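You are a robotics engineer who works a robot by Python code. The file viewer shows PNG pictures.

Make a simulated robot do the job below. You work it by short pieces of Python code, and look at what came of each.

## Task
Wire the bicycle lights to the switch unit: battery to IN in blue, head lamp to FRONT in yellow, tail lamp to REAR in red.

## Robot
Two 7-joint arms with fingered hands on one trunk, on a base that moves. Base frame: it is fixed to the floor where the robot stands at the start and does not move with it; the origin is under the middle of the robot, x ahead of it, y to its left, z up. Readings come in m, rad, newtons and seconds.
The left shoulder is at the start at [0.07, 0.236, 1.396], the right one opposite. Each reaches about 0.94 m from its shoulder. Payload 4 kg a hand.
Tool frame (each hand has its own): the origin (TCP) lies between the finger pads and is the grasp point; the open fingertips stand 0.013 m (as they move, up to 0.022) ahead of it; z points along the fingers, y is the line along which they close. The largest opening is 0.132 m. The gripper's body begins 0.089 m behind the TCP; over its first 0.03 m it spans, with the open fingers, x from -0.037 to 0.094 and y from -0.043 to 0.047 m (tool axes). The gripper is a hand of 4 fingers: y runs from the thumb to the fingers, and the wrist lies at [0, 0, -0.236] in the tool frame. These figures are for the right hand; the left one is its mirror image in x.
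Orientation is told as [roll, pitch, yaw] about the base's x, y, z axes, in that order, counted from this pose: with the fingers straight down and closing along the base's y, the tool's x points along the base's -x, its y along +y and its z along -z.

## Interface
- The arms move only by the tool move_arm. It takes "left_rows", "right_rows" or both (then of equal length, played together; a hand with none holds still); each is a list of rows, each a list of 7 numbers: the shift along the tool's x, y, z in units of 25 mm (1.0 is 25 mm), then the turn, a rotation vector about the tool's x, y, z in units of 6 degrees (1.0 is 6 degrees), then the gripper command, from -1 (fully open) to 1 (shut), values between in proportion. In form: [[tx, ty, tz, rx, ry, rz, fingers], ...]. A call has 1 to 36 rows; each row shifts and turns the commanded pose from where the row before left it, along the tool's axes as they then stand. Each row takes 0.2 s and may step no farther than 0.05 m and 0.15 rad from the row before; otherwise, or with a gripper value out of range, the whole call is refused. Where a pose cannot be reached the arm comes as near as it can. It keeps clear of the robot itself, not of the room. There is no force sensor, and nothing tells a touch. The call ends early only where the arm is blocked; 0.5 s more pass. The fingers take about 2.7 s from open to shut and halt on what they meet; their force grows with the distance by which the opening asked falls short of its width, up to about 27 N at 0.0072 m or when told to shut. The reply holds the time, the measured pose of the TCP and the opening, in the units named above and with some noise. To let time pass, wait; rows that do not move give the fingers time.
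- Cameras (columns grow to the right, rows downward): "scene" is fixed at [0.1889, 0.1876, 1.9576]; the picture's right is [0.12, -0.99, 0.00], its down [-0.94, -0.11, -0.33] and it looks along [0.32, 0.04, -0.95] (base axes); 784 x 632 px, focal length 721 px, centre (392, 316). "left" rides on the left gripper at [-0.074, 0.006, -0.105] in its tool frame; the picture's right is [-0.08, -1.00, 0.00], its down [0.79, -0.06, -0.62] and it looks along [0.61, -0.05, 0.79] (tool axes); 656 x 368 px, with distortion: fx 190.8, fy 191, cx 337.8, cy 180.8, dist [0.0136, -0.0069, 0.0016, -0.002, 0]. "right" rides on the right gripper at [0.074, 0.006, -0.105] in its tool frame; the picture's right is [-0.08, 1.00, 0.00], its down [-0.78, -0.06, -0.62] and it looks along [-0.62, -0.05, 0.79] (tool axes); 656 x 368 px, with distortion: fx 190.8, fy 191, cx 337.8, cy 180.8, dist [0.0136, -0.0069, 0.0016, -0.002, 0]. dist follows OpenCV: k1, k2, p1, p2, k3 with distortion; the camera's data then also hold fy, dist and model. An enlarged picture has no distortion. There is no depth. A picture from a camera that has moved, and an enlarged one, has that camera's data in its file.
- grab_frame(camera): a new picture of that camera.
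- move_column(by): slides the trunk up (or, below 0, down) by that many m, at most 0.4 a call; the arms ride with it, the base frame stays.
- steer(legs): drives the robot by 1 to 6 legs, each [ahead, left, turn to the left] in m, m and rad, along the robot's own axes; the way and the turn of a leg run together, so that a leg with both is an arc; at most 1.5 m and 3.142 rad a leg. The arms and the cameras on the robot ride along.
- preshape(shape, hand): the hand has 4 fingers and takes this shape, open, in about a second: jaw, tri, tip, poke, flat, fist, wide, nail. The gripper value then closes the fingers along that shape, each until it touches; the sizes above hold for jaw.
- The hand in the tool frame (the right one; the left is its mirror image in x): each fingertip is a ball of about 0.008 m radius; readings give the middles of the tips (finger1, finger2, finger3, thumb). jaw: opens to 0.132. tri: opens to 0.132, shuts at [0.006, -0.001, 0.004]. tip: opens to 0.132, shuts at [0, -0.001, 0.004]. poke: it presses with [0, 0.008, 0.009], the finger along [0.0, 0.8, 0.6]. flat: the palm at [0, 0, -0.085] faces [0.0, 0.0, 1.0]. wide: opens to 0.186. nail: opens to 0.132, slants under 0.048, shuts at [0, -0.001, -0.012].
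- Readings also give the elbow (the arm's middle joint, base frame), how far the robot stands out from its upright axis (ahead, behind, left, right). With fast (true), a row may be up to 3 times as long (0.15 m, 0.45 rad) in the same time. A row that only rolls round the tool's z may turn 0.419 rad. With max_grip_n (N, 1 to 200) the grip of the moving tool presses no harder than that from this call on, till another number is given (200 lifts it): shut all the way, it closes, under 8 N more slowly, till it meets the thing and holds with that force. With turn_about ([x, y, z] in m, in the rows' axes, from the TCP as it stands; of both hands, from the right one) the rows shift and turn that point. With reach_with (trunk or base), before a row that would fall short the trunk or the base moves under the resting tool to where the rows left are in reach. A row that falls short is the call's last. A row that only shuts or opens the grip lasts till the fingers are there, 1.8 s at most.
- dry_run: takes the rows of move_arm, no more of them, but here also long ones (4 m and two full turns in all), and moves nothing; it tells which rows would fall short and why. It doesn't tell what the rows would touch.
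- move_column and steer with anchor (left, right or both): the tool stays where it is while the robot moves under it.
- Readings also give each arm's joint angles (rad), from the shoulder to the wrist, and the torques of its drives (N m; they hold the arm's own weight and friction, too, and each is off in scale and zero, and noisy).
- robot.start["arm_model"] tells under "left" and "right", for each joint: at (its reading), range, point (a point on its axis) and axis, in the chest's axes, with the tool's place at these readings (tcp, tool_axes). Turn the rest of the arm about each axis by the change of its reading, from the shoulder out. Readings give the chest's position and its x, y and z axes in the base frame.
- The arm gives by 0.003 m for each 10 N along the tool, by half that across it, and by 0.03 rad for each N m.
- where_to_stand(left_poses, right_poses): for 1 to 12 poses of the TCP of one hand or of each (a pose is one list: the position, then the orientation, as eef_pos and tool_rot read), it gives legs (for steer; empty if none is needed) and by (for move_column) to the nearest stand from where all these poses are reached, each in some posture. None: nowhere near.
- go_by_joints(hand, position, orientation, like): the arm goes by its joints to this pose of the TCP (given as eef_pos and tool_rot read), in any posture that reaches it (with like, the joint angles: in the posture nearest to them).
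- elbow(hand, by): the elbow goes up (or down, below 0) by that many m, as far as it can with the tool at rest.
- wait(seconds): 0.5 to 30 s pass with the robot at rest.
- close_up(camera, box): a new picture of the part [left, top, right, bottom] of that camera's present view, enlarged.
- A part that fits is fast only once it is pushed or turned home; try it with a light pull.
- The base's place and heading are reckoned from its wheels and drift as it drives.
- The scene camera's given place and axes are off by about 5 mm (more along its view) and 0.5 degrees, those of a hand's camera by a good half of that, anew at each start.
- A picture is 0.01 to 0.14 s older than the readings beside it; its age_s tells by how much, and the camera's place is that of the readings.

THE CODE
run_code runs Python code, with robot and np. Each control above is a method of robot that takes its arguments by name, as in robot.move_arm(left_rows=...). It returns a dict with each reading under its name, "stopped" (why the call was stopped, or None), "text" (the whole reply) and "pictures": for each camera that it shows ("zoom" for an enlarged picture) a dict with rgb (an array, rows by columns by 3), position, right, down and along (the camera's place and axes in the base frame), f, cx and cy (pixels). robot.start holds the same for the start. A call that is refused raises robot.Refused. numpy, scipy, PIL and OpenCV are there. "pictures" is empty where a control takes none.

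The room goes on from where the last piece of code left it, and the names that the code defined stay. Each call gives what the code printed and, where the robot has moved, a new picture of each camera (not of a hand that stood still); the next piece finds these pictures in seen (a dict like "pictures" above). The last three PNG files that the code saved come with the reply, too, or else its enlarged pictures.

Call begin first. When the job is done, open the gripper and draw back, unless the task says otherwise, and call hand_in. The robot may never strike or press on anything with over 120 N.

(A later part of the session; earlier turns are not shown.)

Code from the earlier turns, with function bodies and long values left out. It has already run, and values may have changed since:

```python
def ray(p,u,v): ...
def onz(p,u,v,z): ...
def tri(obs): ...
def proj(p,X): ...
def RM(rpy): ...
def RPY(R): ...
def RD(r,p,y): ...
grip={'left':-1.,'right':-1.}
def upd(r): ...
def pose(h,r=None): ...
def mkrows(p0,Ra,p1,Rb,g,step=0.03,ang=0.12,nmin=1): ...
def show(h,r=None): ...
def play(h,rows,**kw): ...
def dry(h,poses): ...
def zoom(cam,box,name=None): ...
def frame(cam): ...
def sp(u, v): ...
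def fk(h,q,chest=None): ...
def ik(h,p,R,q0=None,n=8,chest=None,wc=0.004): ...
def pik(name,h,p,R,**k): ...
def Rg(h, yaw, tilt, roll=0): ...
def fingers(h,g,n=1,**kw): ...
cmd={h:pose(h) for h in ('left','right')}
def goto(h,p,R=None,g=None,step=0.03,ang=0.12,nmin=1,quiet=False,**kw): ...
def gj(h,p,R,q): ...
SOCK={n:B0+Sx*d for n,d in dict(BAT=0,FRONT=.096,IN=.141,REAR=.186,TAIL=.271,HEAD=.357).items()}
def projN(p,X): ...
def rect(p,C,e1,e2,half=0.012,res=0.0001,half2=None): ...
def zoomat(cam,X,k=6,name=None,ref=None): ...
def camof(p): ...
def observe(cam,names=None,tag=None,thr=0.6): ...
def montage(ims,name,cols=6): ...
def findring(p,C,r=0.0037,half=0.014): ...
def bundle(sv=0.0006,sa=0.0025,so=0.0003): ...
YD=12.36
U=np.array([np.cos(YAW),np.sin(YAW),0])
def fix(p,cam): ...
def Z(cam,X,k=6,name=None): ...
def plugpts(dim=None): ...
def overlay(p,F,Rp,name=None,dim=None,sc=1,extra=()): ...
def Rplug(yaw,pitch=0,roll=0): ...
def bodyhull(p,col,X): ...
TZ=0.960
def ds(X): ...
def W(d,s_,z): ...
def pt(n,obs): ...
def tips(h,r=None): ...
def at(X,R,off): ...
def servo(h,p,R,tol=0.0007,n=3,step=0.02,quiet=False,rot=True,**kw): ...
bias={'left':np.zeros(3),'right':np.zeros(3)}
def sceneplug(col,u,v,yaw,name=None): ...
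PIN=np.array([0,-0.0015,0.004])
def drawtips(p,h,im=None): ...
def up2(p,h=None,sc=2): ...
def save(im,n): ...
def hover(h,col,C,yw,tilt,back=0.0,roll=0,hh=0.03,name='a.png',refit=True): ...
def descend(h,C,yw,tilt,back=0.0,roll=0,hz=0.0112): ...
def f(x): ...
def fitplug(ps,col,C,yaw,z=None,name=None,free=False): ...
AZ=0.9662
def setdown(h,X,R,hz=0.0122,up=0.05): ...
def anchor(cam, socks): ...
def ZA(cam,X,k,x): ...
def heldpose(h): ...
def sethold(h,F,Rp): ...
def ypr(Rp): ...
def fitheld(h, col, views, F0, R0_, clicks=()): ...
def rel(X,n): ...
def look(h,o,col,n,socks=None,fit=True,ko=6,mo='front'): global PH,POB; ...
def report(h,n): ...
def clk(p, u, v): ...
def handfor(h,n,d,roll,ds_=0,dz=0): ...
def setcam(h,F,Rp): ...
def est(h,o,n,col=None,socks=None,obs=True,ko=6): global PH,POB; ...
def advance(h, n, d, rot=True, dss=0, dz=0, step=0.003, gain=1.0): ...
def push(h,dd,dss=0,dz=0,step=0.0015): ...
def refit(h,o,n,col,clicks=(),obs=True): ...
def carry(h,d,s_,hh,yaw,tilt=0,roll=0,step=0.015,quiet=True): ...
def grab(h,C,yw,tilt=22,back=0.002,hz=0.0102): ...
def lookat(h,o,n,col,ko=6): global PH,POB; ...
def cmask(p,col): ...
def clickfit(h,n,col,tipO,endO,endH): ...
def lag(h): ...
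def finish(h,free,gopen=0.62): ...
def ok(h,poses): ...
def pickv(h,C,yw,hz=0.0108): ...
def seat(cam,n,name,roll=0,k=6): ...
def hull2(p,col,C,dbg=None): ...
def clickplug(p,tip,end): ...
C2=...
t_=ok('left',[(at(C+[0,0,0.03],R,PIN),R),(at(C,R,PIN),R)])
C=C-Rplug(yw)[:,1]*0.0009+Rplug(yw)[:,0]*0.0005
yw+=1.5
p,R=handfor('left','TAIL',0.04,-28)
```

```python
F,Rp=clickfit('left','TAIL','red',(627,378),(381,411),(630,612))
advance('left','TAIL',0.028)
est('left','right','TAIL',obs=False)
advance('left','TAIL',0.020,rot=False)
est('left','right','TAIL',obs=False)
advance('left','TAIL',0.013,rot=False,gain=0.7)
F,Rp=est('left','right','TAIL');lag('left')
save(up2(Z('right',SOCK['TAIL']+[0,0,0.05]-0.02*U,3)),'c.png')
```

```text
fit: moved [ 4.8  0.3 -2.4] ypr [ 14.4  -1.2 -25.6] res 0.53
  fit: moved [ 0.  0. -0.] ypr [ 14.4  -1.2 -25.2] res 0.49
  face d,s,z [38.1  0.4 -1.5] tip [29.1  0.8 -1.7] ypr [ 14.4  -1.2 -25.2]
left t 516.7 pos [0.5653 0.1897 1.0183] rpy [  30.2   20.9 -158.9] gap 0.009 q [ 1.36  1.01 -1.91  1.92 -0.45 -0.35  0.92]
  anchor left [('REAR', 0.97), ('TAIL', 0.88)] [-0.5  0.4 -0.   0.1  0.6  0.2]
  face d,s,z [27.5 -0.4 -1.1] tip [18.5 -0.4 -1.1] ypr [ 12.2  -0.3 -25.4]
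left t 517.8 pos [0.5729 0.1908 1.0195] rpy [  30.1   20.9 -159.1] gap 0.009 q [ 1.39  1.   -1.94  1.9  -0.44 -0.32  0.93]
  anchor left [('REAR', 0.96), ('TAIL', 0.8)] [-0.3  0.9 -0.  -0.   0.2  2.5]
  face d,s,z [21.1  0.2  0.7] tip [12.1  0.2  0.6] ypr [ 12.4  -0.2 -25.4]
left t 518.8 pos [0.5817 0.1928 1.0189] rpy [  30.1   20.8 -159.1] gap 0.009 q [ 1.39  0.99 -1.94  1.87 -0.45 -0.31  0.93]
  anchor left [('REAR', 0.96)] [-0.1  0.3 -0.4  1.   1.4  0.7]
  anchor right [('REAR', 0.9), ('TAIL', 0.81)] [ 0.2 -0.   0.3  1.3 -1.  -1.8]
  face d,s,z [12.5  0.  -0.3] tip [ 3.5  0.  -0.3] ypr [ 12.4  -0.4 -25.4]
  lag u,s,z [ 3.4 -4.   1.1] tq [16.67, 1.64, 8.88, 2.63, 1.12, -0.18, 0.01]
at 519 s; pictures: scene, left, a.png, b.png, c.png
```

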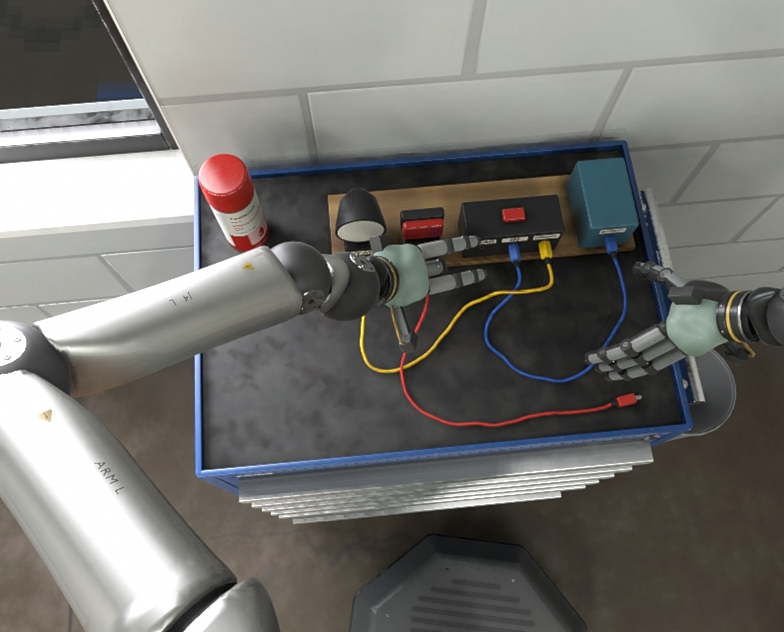

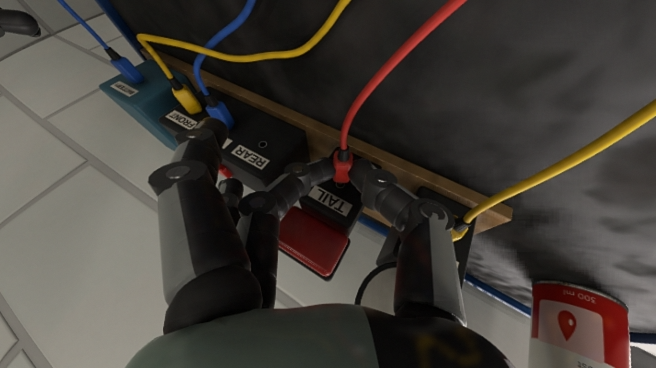

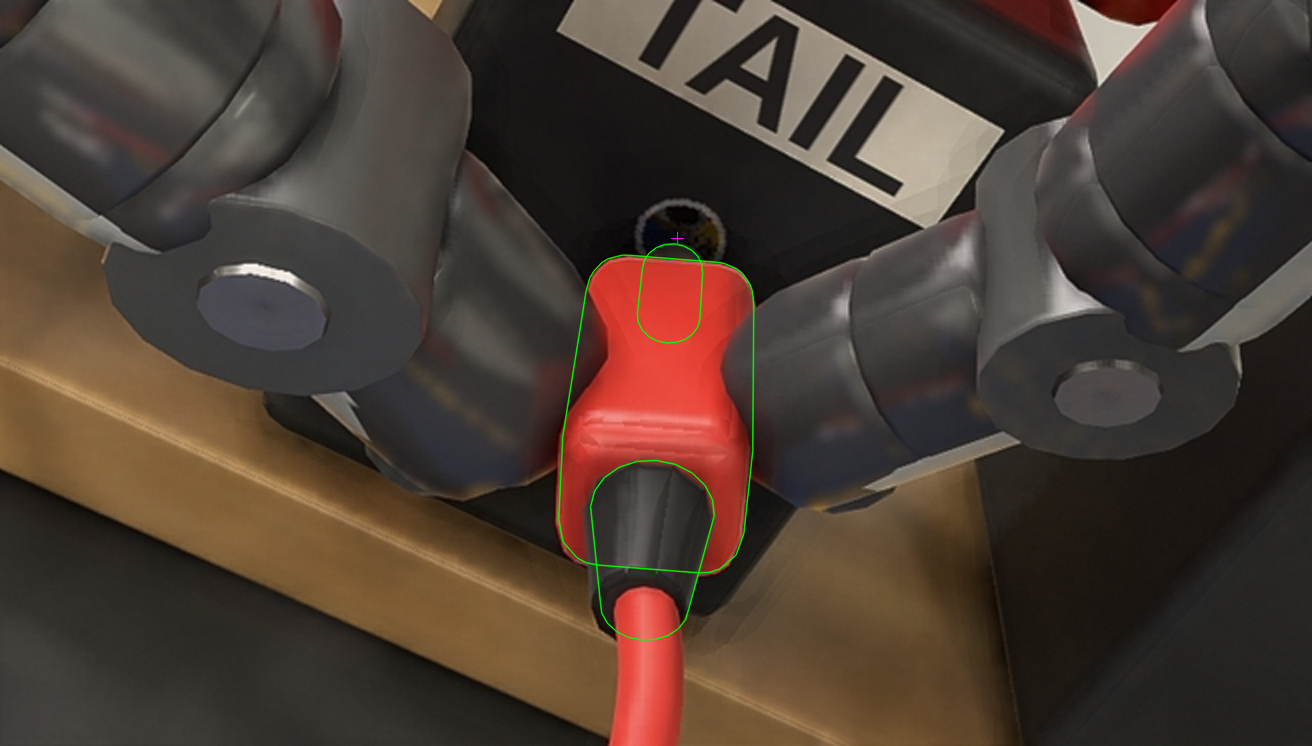

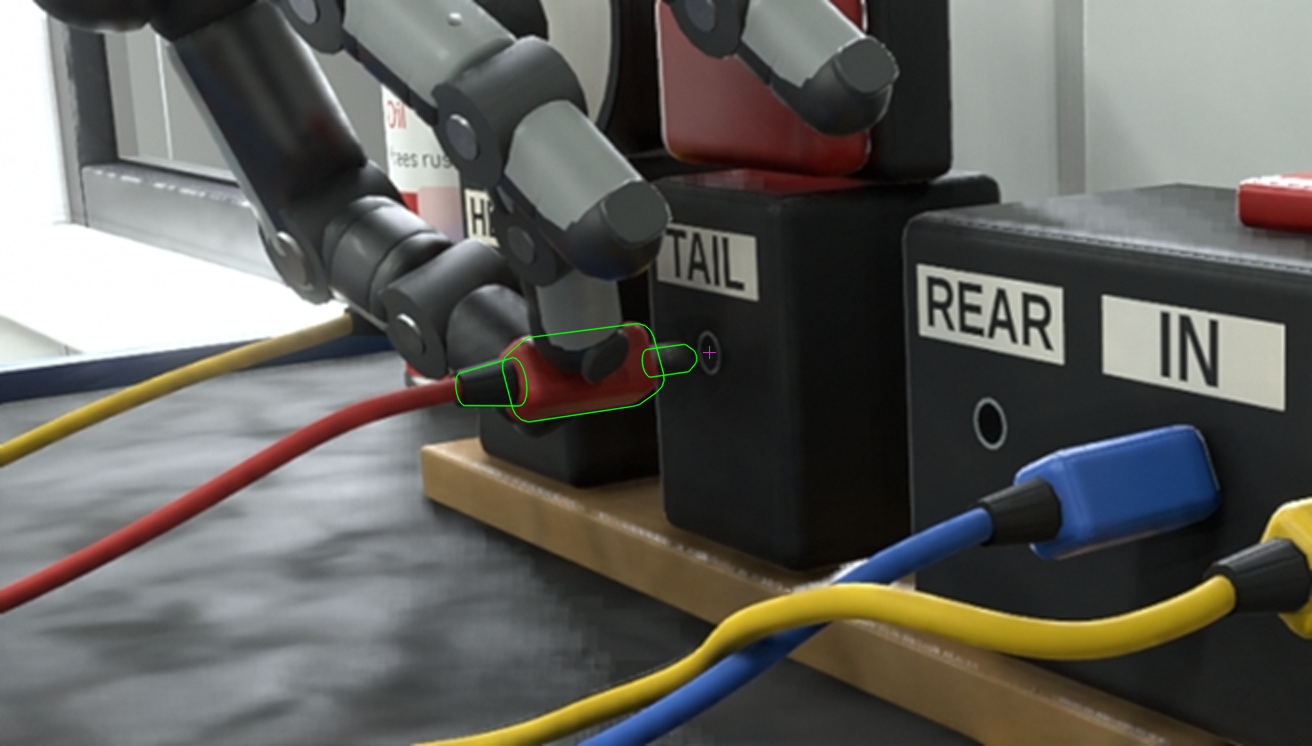

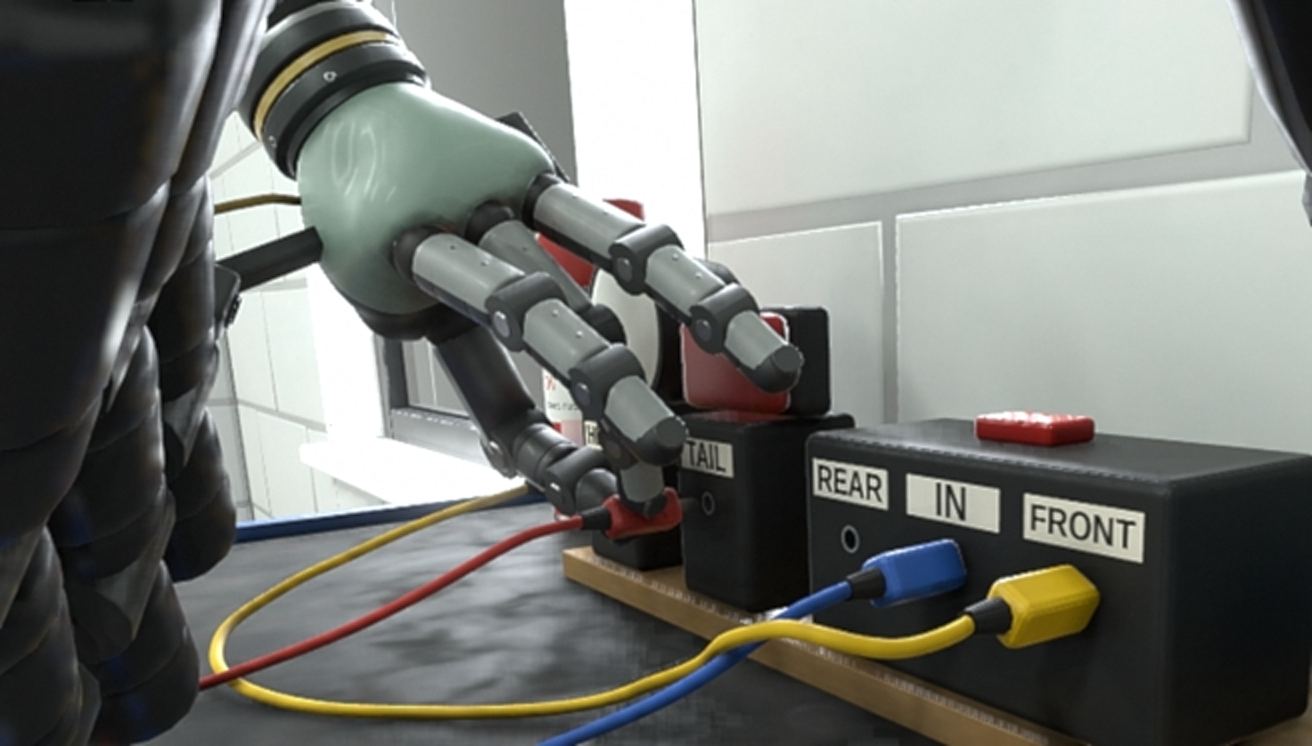

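```python
push('left',0.007,-0.0002,0)
est('left','right','TAIL',obs=False)
push('left',0.005,0,-0.0002)
push('left',0.003,0,-0.0002)
F,Rp=est('left','right','TAIL')
```

```text
left t 519.9 pos [0.586  0.1937 1.0199] rpy [  30.1   20.8 -159.1] gap 0.0088 q [ 1.4   0.98 -1.93  1.86 -0.45 -0.29  0.93]
  lag u,s,z [ 0.7 -3.9  2.1] tq [17.48, 1.21, 9.91, 0.79, 1.23, -0.32, 0.02] tips [[0.0004, 0.0092, 0.0052], [-0.0002, -0.0162, 0.0024]]
  anchor left [('REAR', 0.96)] [ 0.2  0.   0.4 -0.5 -1.3  0.4]
  face d,s,z [ 6.7 -0.5 -0.6] tip [-2.3 -0.6 -0.7] ypr [ 12.3  -0.4 -25.4]
left t 521.0 pos [0.5909 0.1946 1.0193] rpy [  30.    20.6 -159.1] gap 0.0097 q [ 1.4   0.98 -1.93  1.84 -0.46 -0.28  0.93]
  lag u,s,z [ 0.7 -4.   1.7] tq [18.58, 1.01, 11.43, -1.02, 2.06, -1.02, 0.01] tips [[0.0003, 0.0078, 0.0037], [-0.0002, -0.0162, 0.0024]]
left t 521.8 pos [0.5916 0.1959 1.0177] rpy [  30.    20.6 -159.3] gap 0.0097 q [ 1.39  0.97 -1.93  1.83 -0.46 -0.27  0.92]
  lag u,s,z [-1.3 -2.9  0.3] tq [19.32, 1.01, 12.11, -2.17, 2.66, -1.54, -0.06] tips [[0.0003, 0.0078, 0.0037], [-0.0002, -0.0162, 0.0024]]
  anchor left [('REAR', 0.97)] [ 0.4  0.3  0.5 -0.4 -1.8  1.4]
  anchor right [('REAR', 0.9)] [ 0.1 -0.   0.2  1.  -0.6 -0.7]
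  face d,s,z [ 3.3  0.6 -0.2] tip [-5.7  0.6 -0.3] ypr [ 12.2  -0.4 -25.4]
at 522 s; pictures: scene, left, a.png, b.png
```

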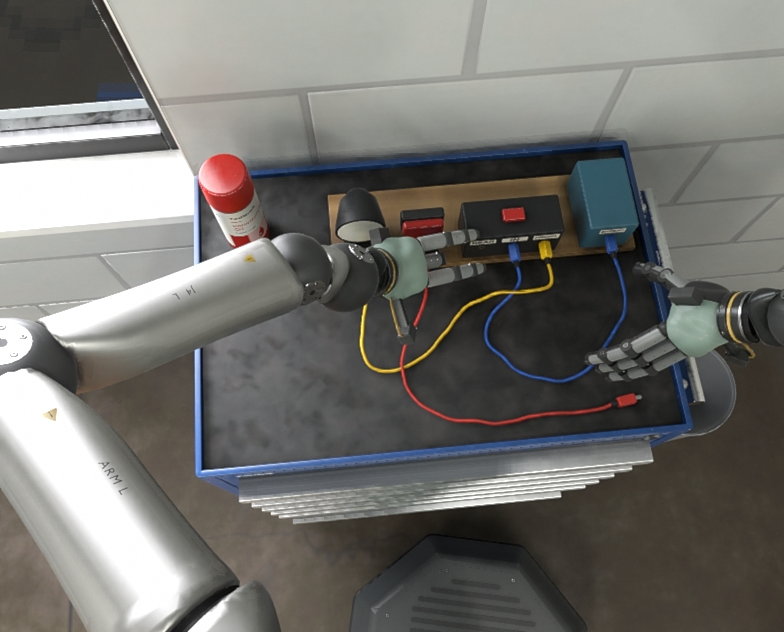

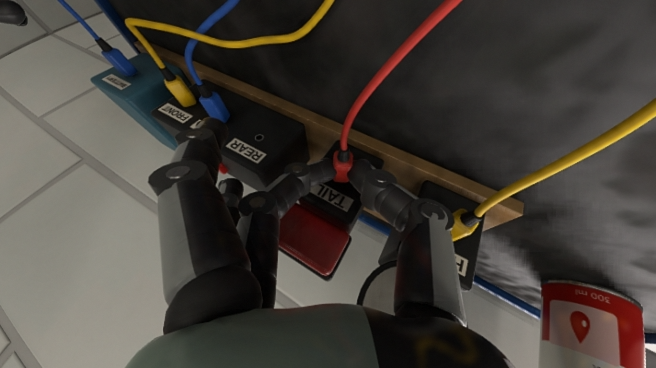

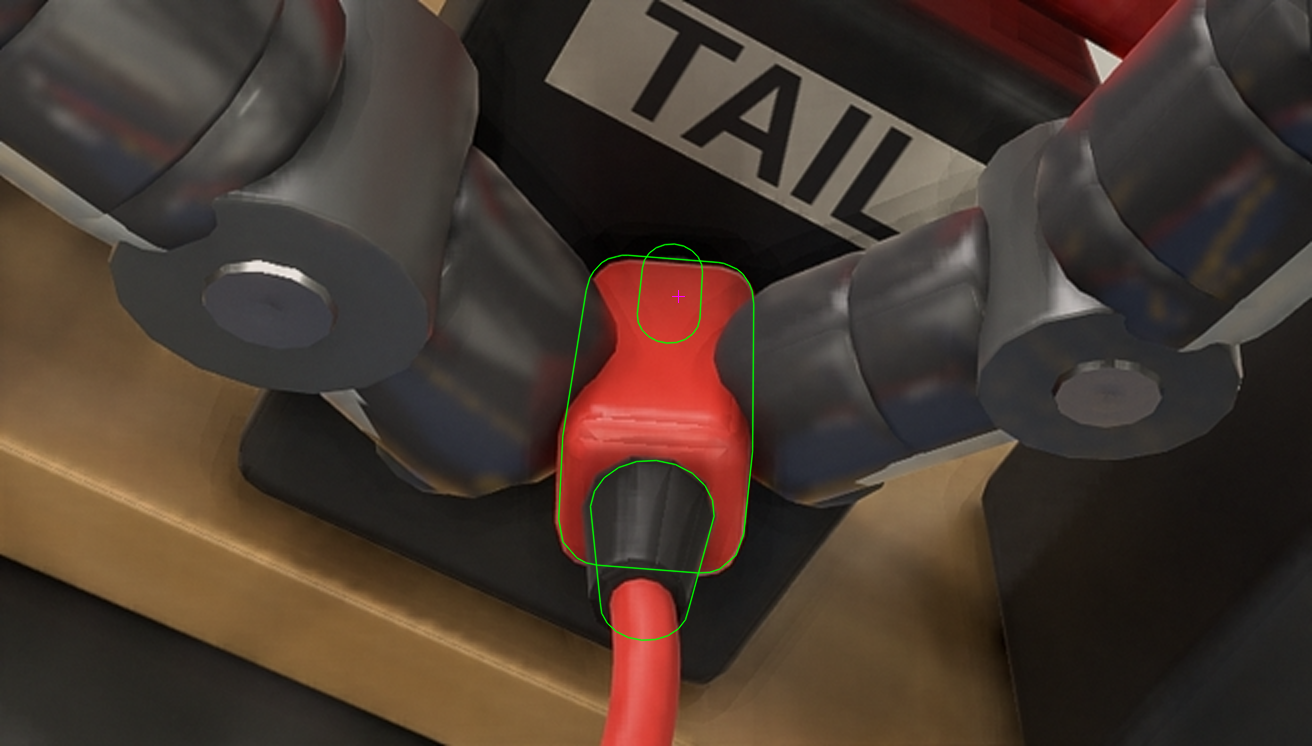

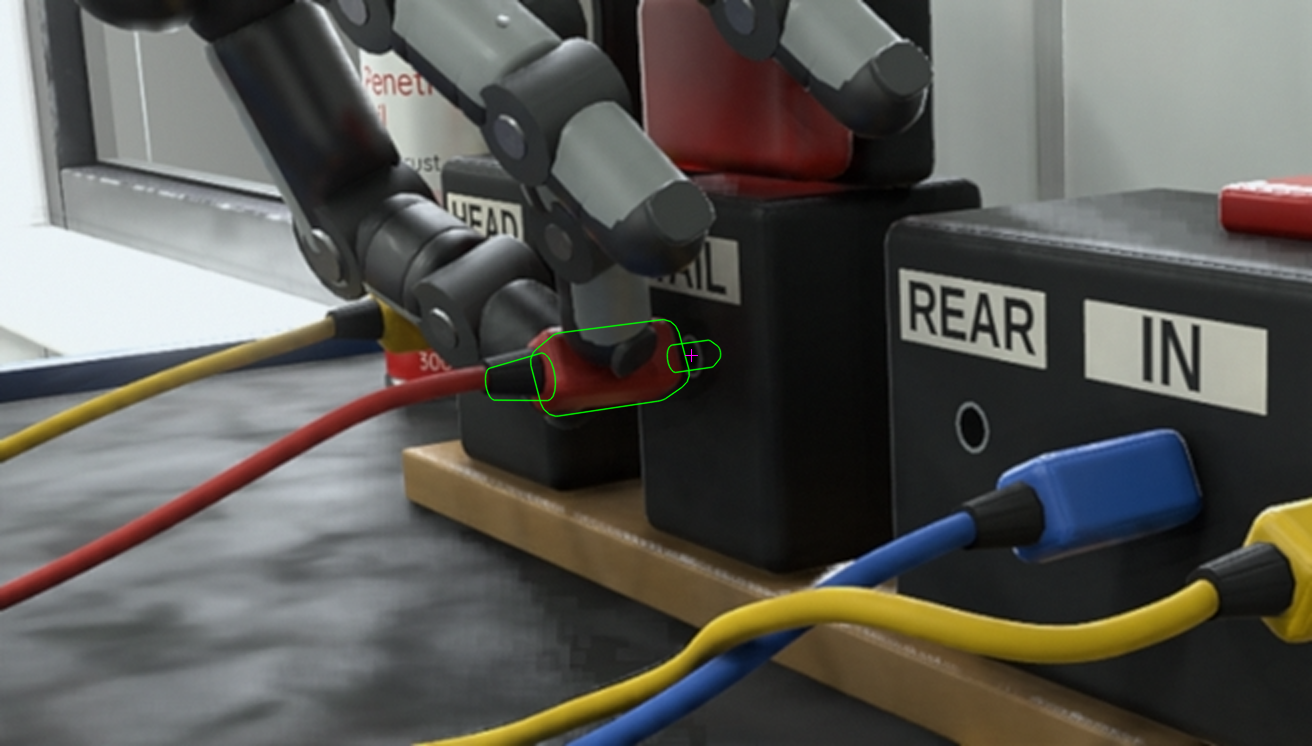

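```python
push('left',0.002,-0.0002,-0.0003)
push('left',0.002)
est('left','right','TAIL')
```

```text
left t 522.4 pos [0.5909 0.1954 1.0185] rpy [  30.    20.6 -159.4] gap 0.0097 q [ 1.39  0.97 -1.93  1.83 -0.46 -0.27  0.92]
  lag u,s,z [-4.1 -3.   1.4] tq [20.25, 1.62, 12.63, -2.82, 2.9, -1.79, -0.07] tips [[0.0003, 0.0078, 0.0037], [-0.0002, -0.0162, 0.0024]]
left t 523.3 pos [0.5947 0.1954 1.0191] rpy [  30.    20.6 -159.3] gap 0.0097 q [ 1.4   0.96 -1.92  1.82 -0.46 -0.26  0.92]
  lag u,s,z [-2.4 -3.9  2. ] tq [19.51, 1.56, 12.5, -1.17, 2.93, -1.4, -0.05] tips [[0.0003, 0.0078, 0.0037], [-0.0002, -0.0162, 0.0024]]
  anchor left [('REAR', 0.96)] [-0.  -0.  -0.   0.   0.1 -0.1]
  anchor right [('REAR', 0.9)] [ 0.1 -0.   0.2  1.1 -0.7 -0.9]
  face d,s,z [-2.3 -0.3 -0.6] tip [-11.3  -0.3  -0.7] ypr [ 12.   -0.5 -25.2]
at 523 s; pictures: scene, left, a.png, b.png
```

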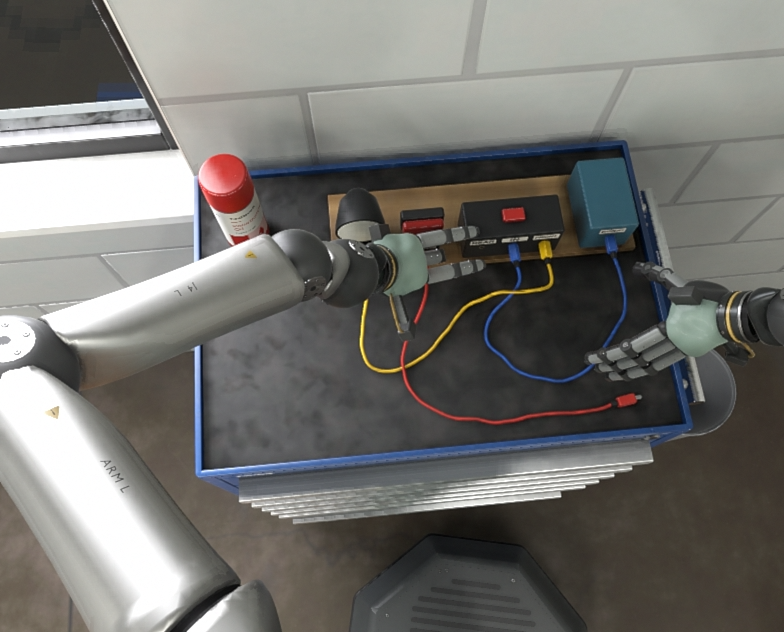

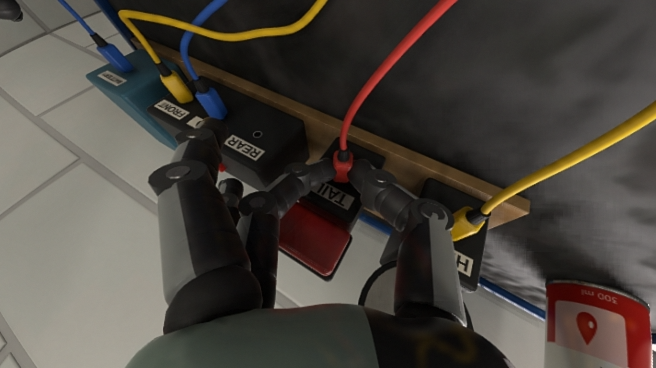

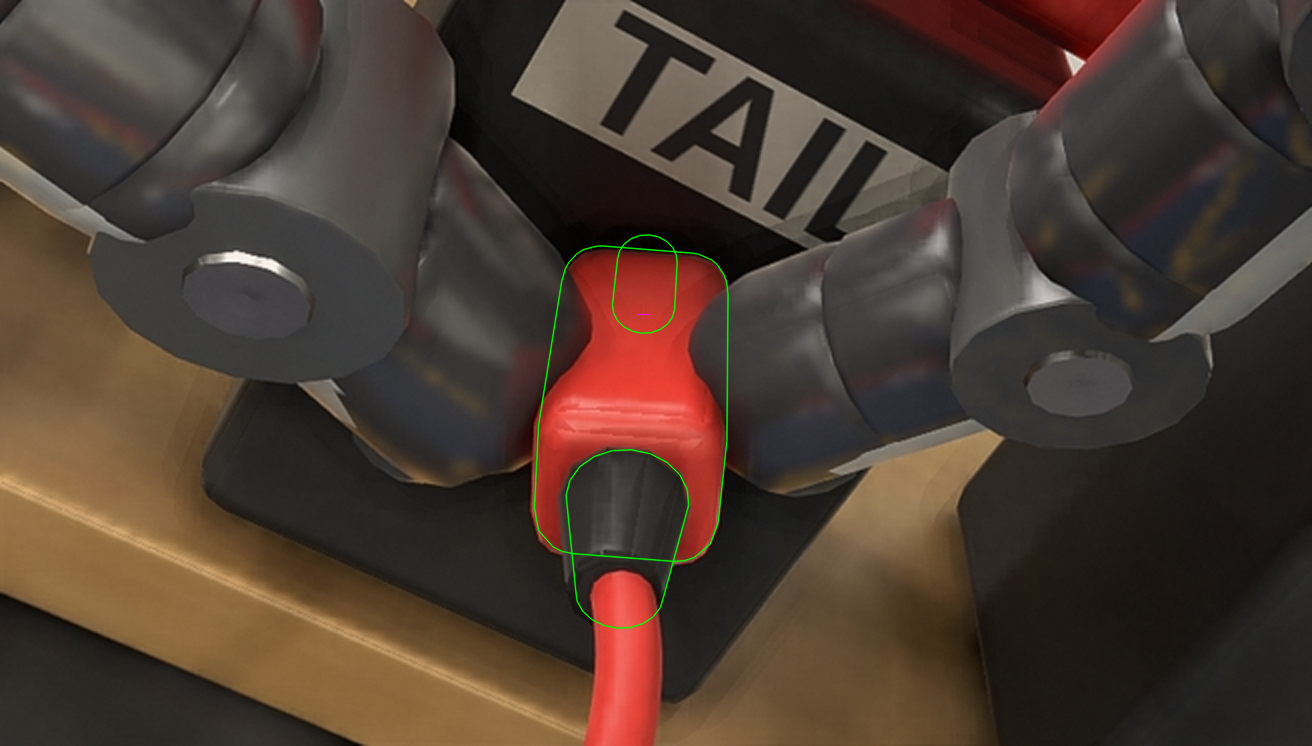

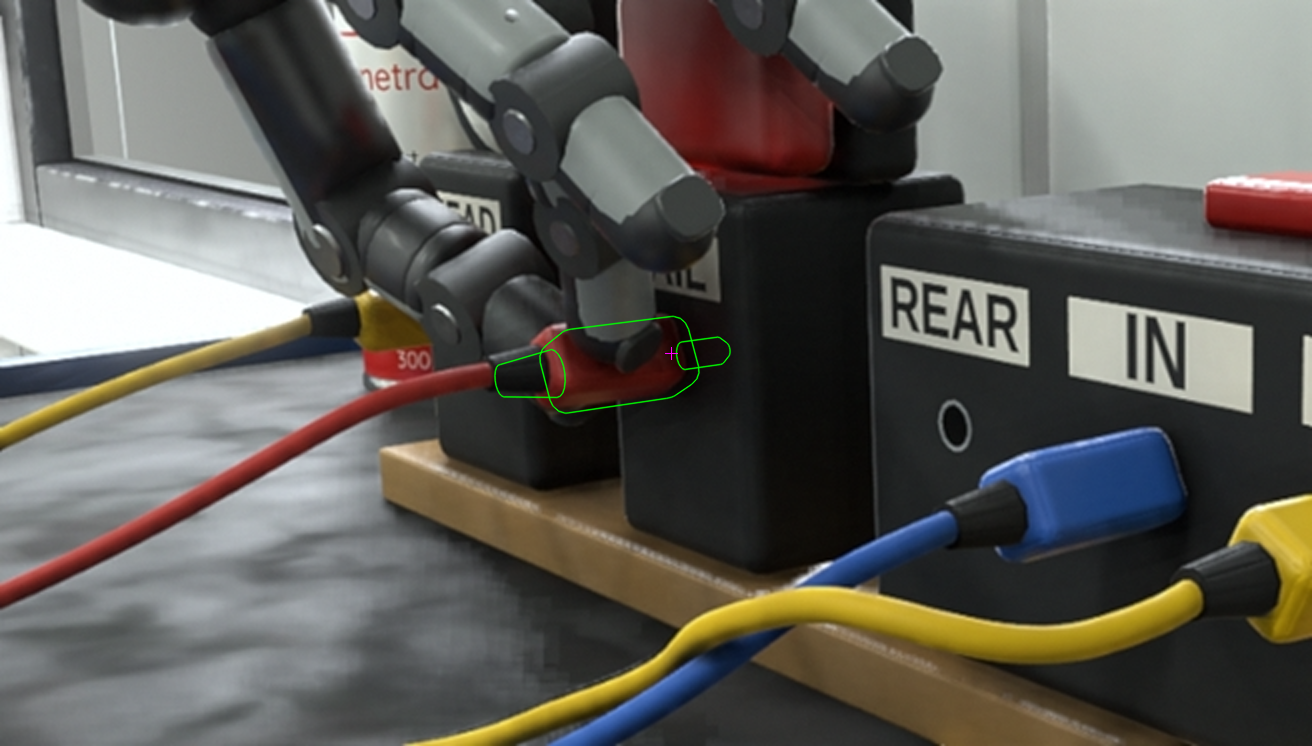

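```python
import inspect
finish('left',0.0033)
seat('right','TAIL','a.png',roll=-25)
seat('scene','TAIL','b.png',roll=-25)
```

```text
left t 524.0 pos [0.5948 0.1953 1.019 ] rpy [  30.    20.6 -159.3] gap 0.0097 q [ 1.39  0.96 -1.92  1.81 -0.46 -0.26  0.92]
  lag u,s,z [-3.8 -4.   1.9] tq [20.07, 0.67, 12.28, -2.08, 2.92, -1.47, -0.03] tips [[0.0003, 0.0078, 0.0037], [-0.0002, -0.0162, 0.0024]]
left t 525.9 pos [0.5934 0.1971 1.0191] rpy [  30.1   21.  -159. ] gap 0.0091 q [ 1.39  0.98 -1.92  1.84 -0.45 -0.29  0.92]
  lag u,s,z [ 4.3 -1.9  2. ] tq [15.25, 1.19, 8.12, 3.36, 0.62, 0.3, 0.0] tips [[0.0003, 0.0078, 0.0037], [0.0004, -0.0173, 0.003]]
  moved on pull (mm) -1.0
left t 527.0 pos [0.5935 0.1954 1.0189] rpy [  30.1   21.  -159.1] gap 0.0098 q [ 1.39  0.97 -1.92  1.83 -0.46 -0.28  0.92]
  lag u,s,z [ 1.1 -3.6  1.8] tq [17.89, 0.01, 10.34, 1.33, 1.47, -0.23, 0.08] tips [[0.0003, 0.0078, 0.0037], [0.0004, -0.0173, 0.003]]
left t 528.7 pos [0.5949 0.1953 1.0199] rpy [  30.1   21.  -159.1] gap 0.0256 q [ 1.39  0.97 -1.92  1.83 -0.46 -0.28  0.92]
  tips [[-0.0235, 0.0984, -0.008], [0.0004, 0.0214, 0.0054], [0.022, 0.0995, -0.0094], [-0.0001, -0.0227, 0.0033]]
left t 531.0 pos [0.5416 0.1938 1.0638] rpy [  30.3   21.  -159. ] gap 0.0253 q [ 1.44  1.11 -1.88  2.07 -0.56 -0.37  0.99]
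    err mm [ 2.2 -2.7  0.5] deg [-0.05 -0.31  0.11]
  anchor right [('REAR', 0.9)] [ 0.   0.1  0.5  2.8 -1.2  0.2]
at 531 s; pictures: scene, left, a.png, b.png
```

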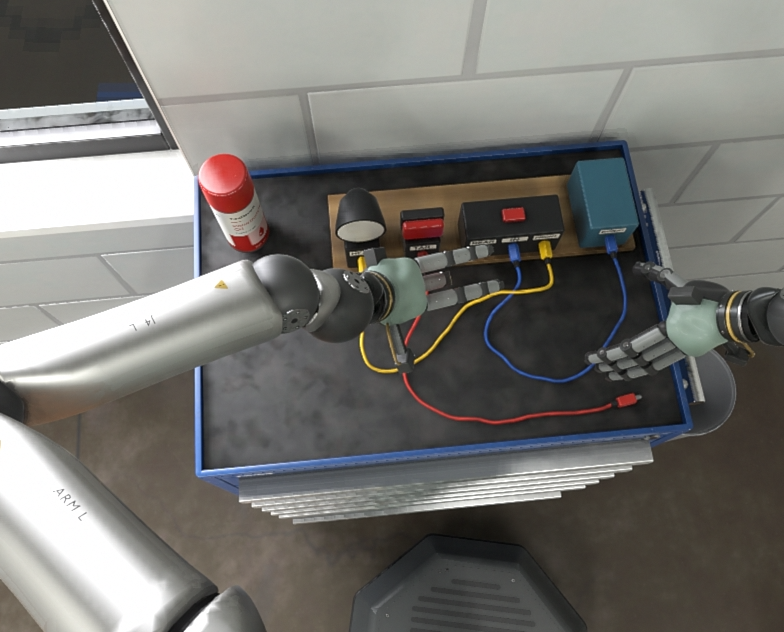

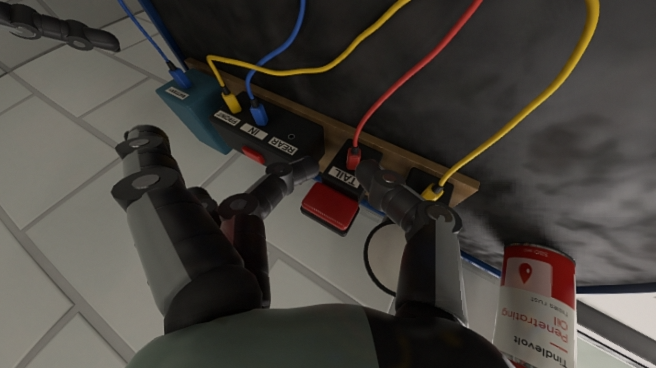

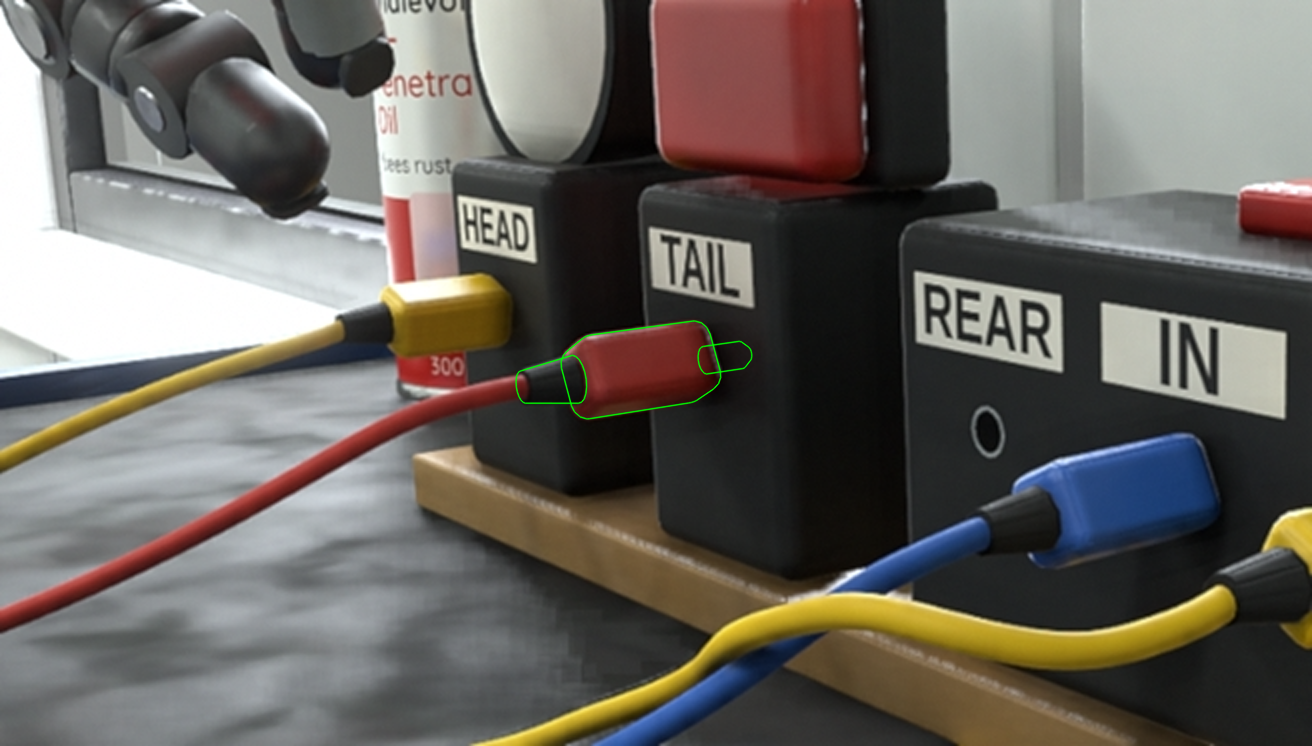

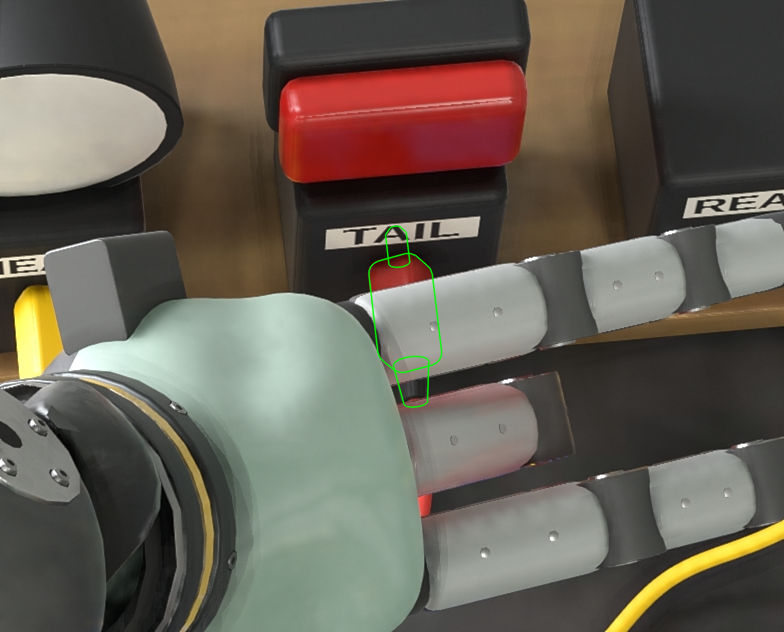

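```python
R=Rg('left',YD,0)
p1=cmd['left'][0]+[-0.02,0.02,0.06]
p2=W(0.20,0.47,1.16)
print(ok('left',[(p1,cmd['left'][1]),(p2,R)]))
goto('left',p1,quiet=True);goto('left',p2,R)
goto('right',cmd['right'][0]+[0,-0.02,0.08])
p=Z('scene',W(0.13,0.2,TZ),1.7,'a.png')
C,yw=sceneplug('red',626,400,-72,'b.png')
```

```text
OK
left t 533.9 pos [0.3746 0.3465 1.1614] rpy [  -0.2    0.5 -167.5] gap 0.0253 q [ 2.11  1.28 -2.08  2.33 -1.47  0.1   1.23]
    err mm [ 1.3 -4.1  1.4] deg [ 0.28 -0.47  0.11]
right t 535.1 pos [ 0.534  -0.0953  1.1288] rpy [ -0.2 -38.   72. ] gap 0.1308 q [ 1.63  0.93 -1.89  1.97 -0.66  0.07 -0.22]
    err mm [ 0.9 -0.2 -1.2] deg [-0.01 -0.19 -0.18]
plug red C [ 0.4424 -0.1068  0.9662] dsh [0.2304 0.0085 0.0062] yaw -69.5 res 0.96
at 535 s; pictures: scene, right, left, a.png, b.png
```

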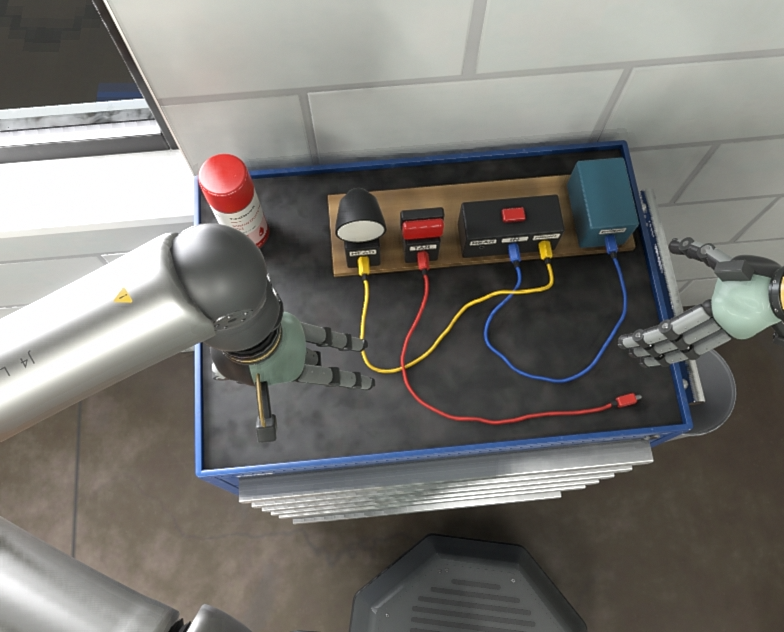

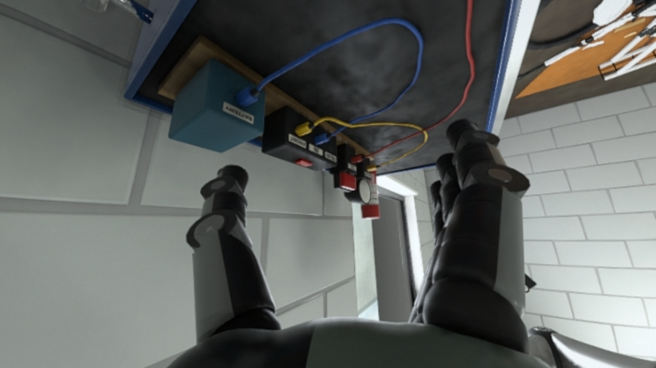

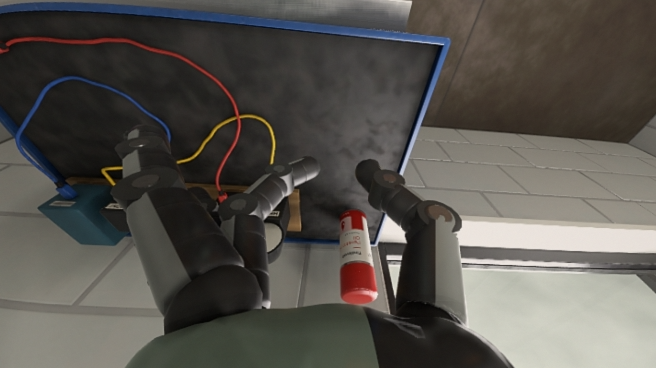

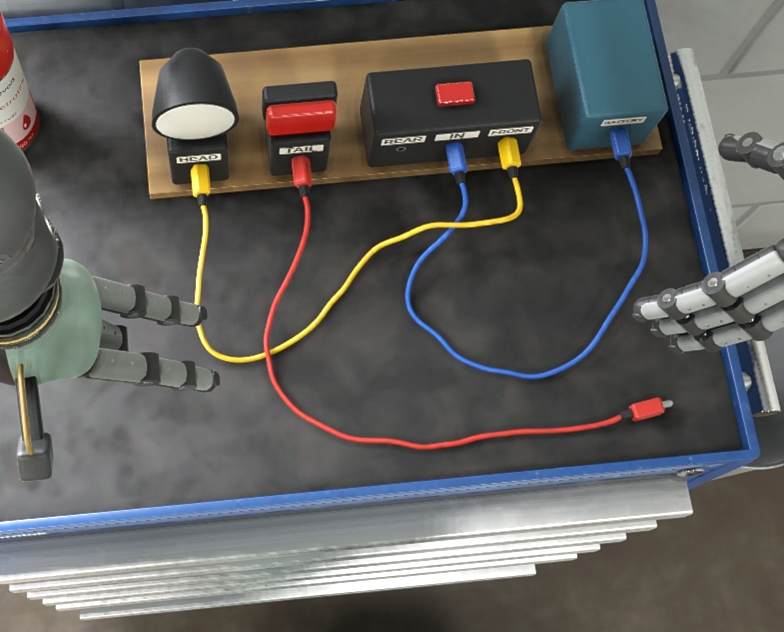

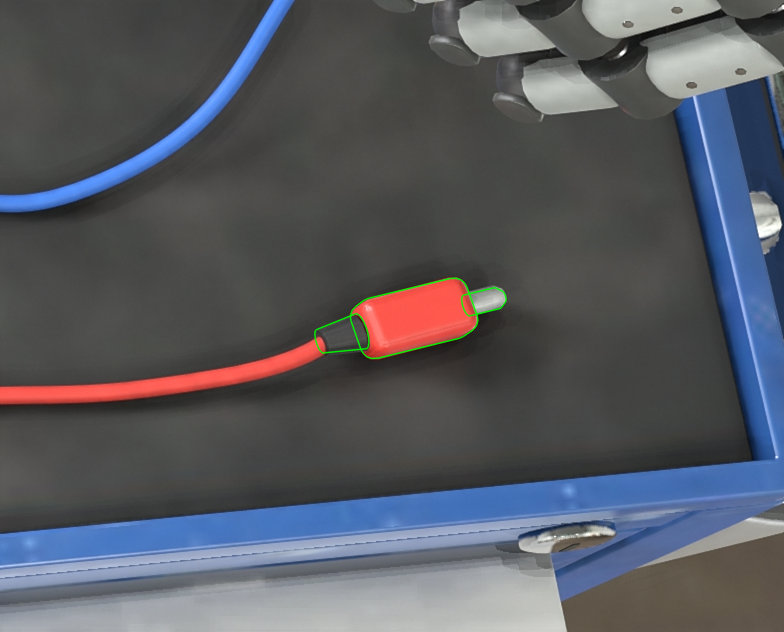

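```python
Cr,ywr=C.copy(),yw
R=Rg('left',ywr,22)
ph=at([Cr[0],Cr[1],TZ+0.10],R,PIN);pl=at([Cr[0],Cr[1],TZ+0.0102],R,PIN)
Rm=Rg('left',-30,22);pm=at(W(0.16,0.15,TZ+0.08),Rm,PIN)
R2=Rg('left',YD,22,-28);p2=at(W(0.055,0.1845,1.0093),R2,PIN);p3=at(W(0.012,0.1845,1.0093),R2,PIN)
print(ok('left',[(pm+[0,0,0.08],Rm),(ph,R),(pl,R),(ph,R),(pm,Rm),(p2,R2),(p3,R2)]))
R=Rg('right',ywr,0)
print(ok('right',[(at([Cr[0],Cr[1],TZ+0.15],R,PIN),R),(at([Cr[0],Cr[1],TZ+0.01],R,PIN),R)]))
p=Z('right',W(0.27,0.05,TZ),3);save(up2(p)[::-1,::-1].copy(),'a.png')
p=Z('left',W(0.27,0.1,TZ),4);save(up2(p)[::-1,::-1].copy(),'b.png')
```

```text
OK
OK
at 535 s; pictures: scene, a.png, b.png
```

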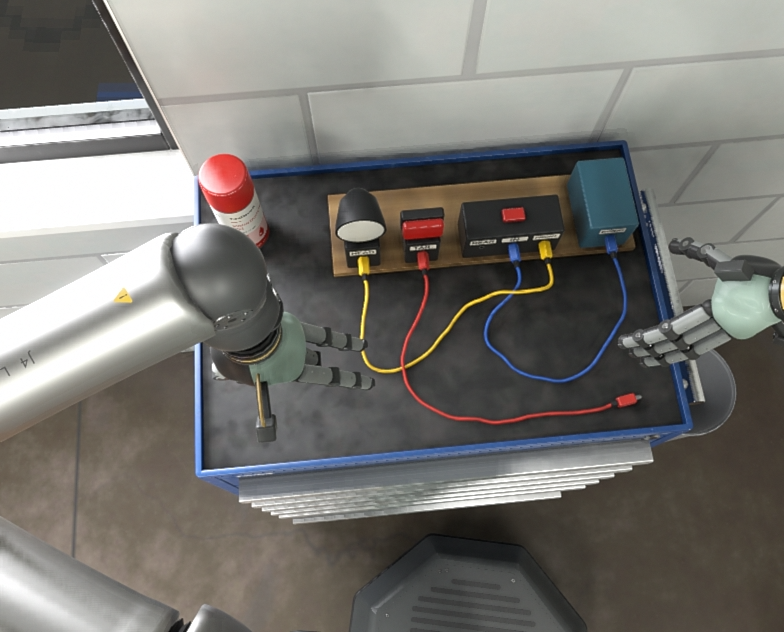

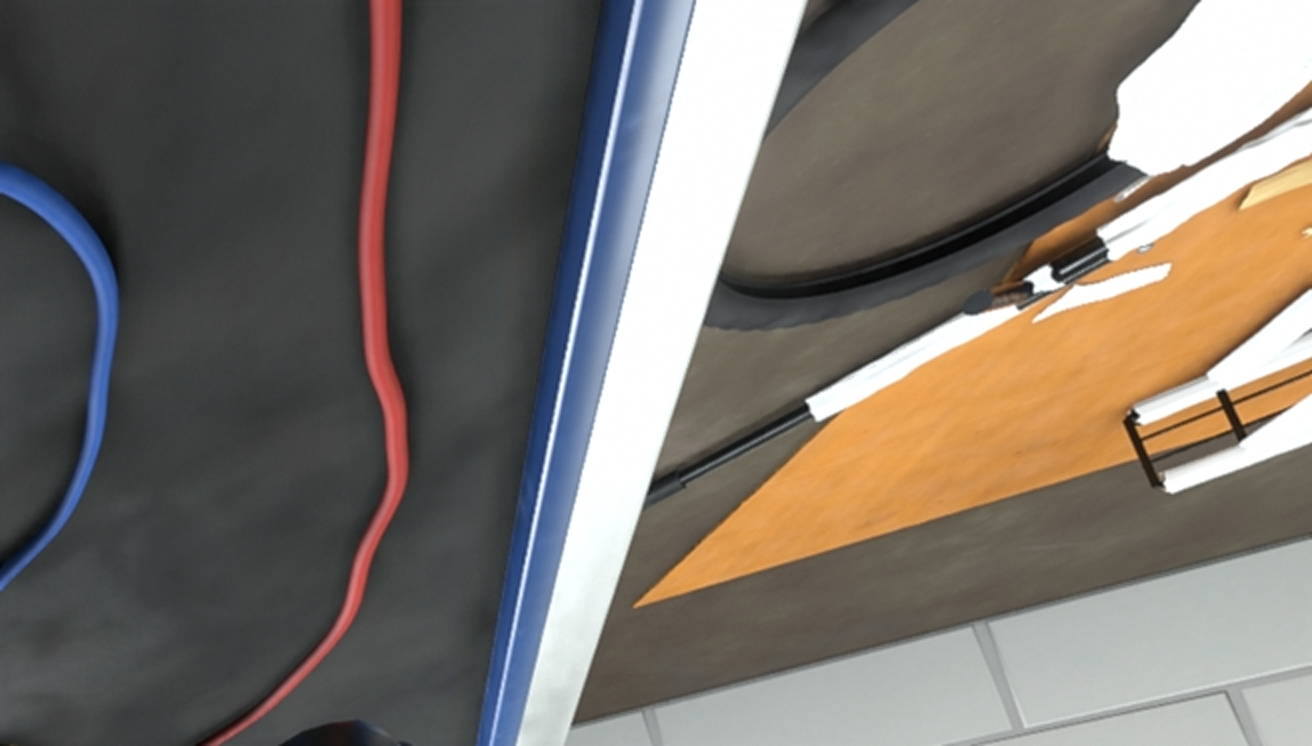

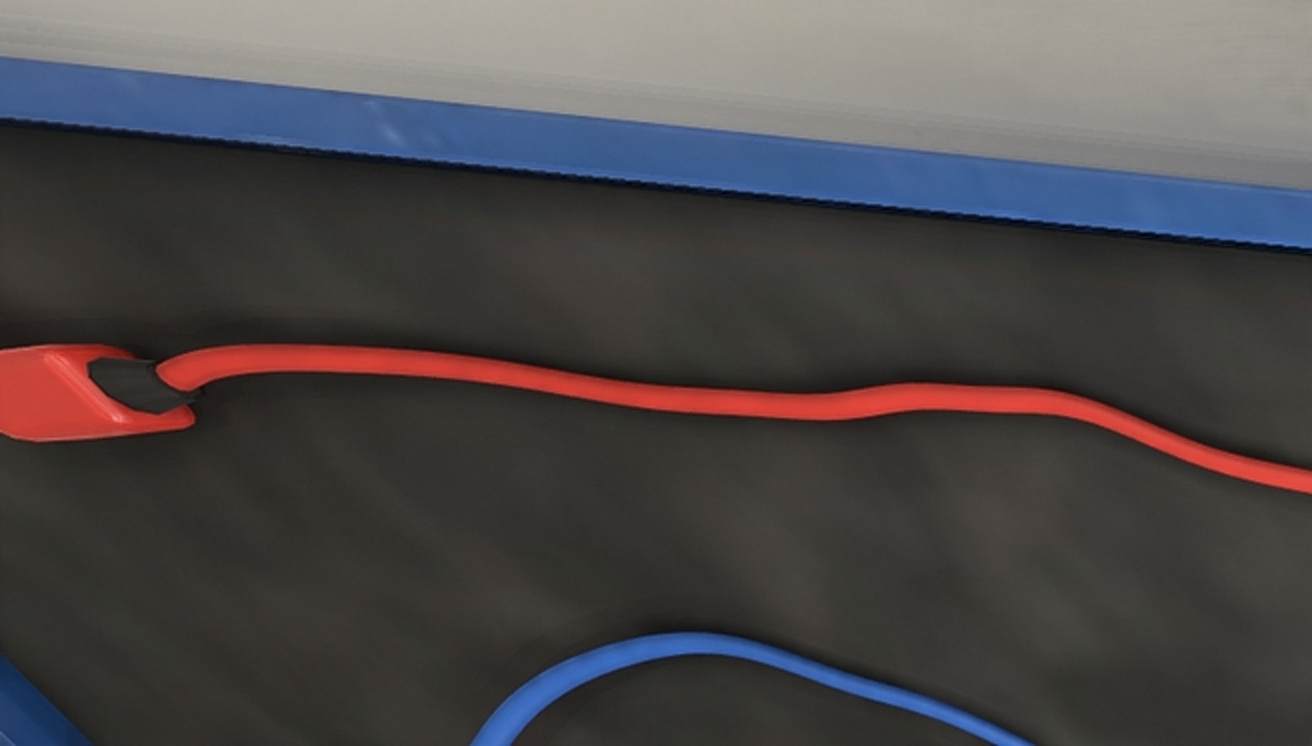

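```python
pr=W(0.13,-0.19,1.10)
print(ok('right',[(pr,cmd['right'][1])]))
goto('right',pr)
R=Rg('left',ywr,22)
goto('left',pm+[0,0,0.08],Rm,g=0.62,quiet=True)
goto('left',ph,R)
C,yw=hover('left','red',Cr,ywr,22,back=0.002,hh=0.04)
save(up2(Z('right',C,3))[::-1,::-1].copy(),'b.png')
```

```text
OK
right t 537.3 pos [ 0.5846 -0.2806  1.1002] rpy [ -0.5 -38.   72.1] gap 0.1308 q [ 1.63  1.11 -1.97  1.61 -0.69  0.44 -0.64]
    err mm [ 1.6 -1.4  0.2] deg [-0.07 -0.36 -0.15]
left t 542.3 pos [ 0.4429 -0.1096  1.0639] rpy [ -0.3  22.  110.2] gap 0.0253 q [ 1.66  0.15 -1.99  1.87 -0.81 -0.21  0.44]
    err mm [ 2.4 -3.7  0.2] deg [ 0.09 -0.25 -0.25]
left t 544.4 pos [ 0.4393 -0.1041  1.0045] rpy [ -0.1  22.1 110.4] gap 0.0253 q [ 1.57  0.13 -2.09  1.8  -0.7  -0.27  0.36]
    err mm [-0.5 -0.1  0.8] deg [-0.02 -0.12 -0.14] cmd off [-3.   1.9 -1.9]
plug red C [ 0.4425 -0.1069  0.9662] dsh [0.2303 0.0083 0.0062] yaw -68.7 res 0.91
at 544 s; pictures: scene, right, left, a.png, b.png
```

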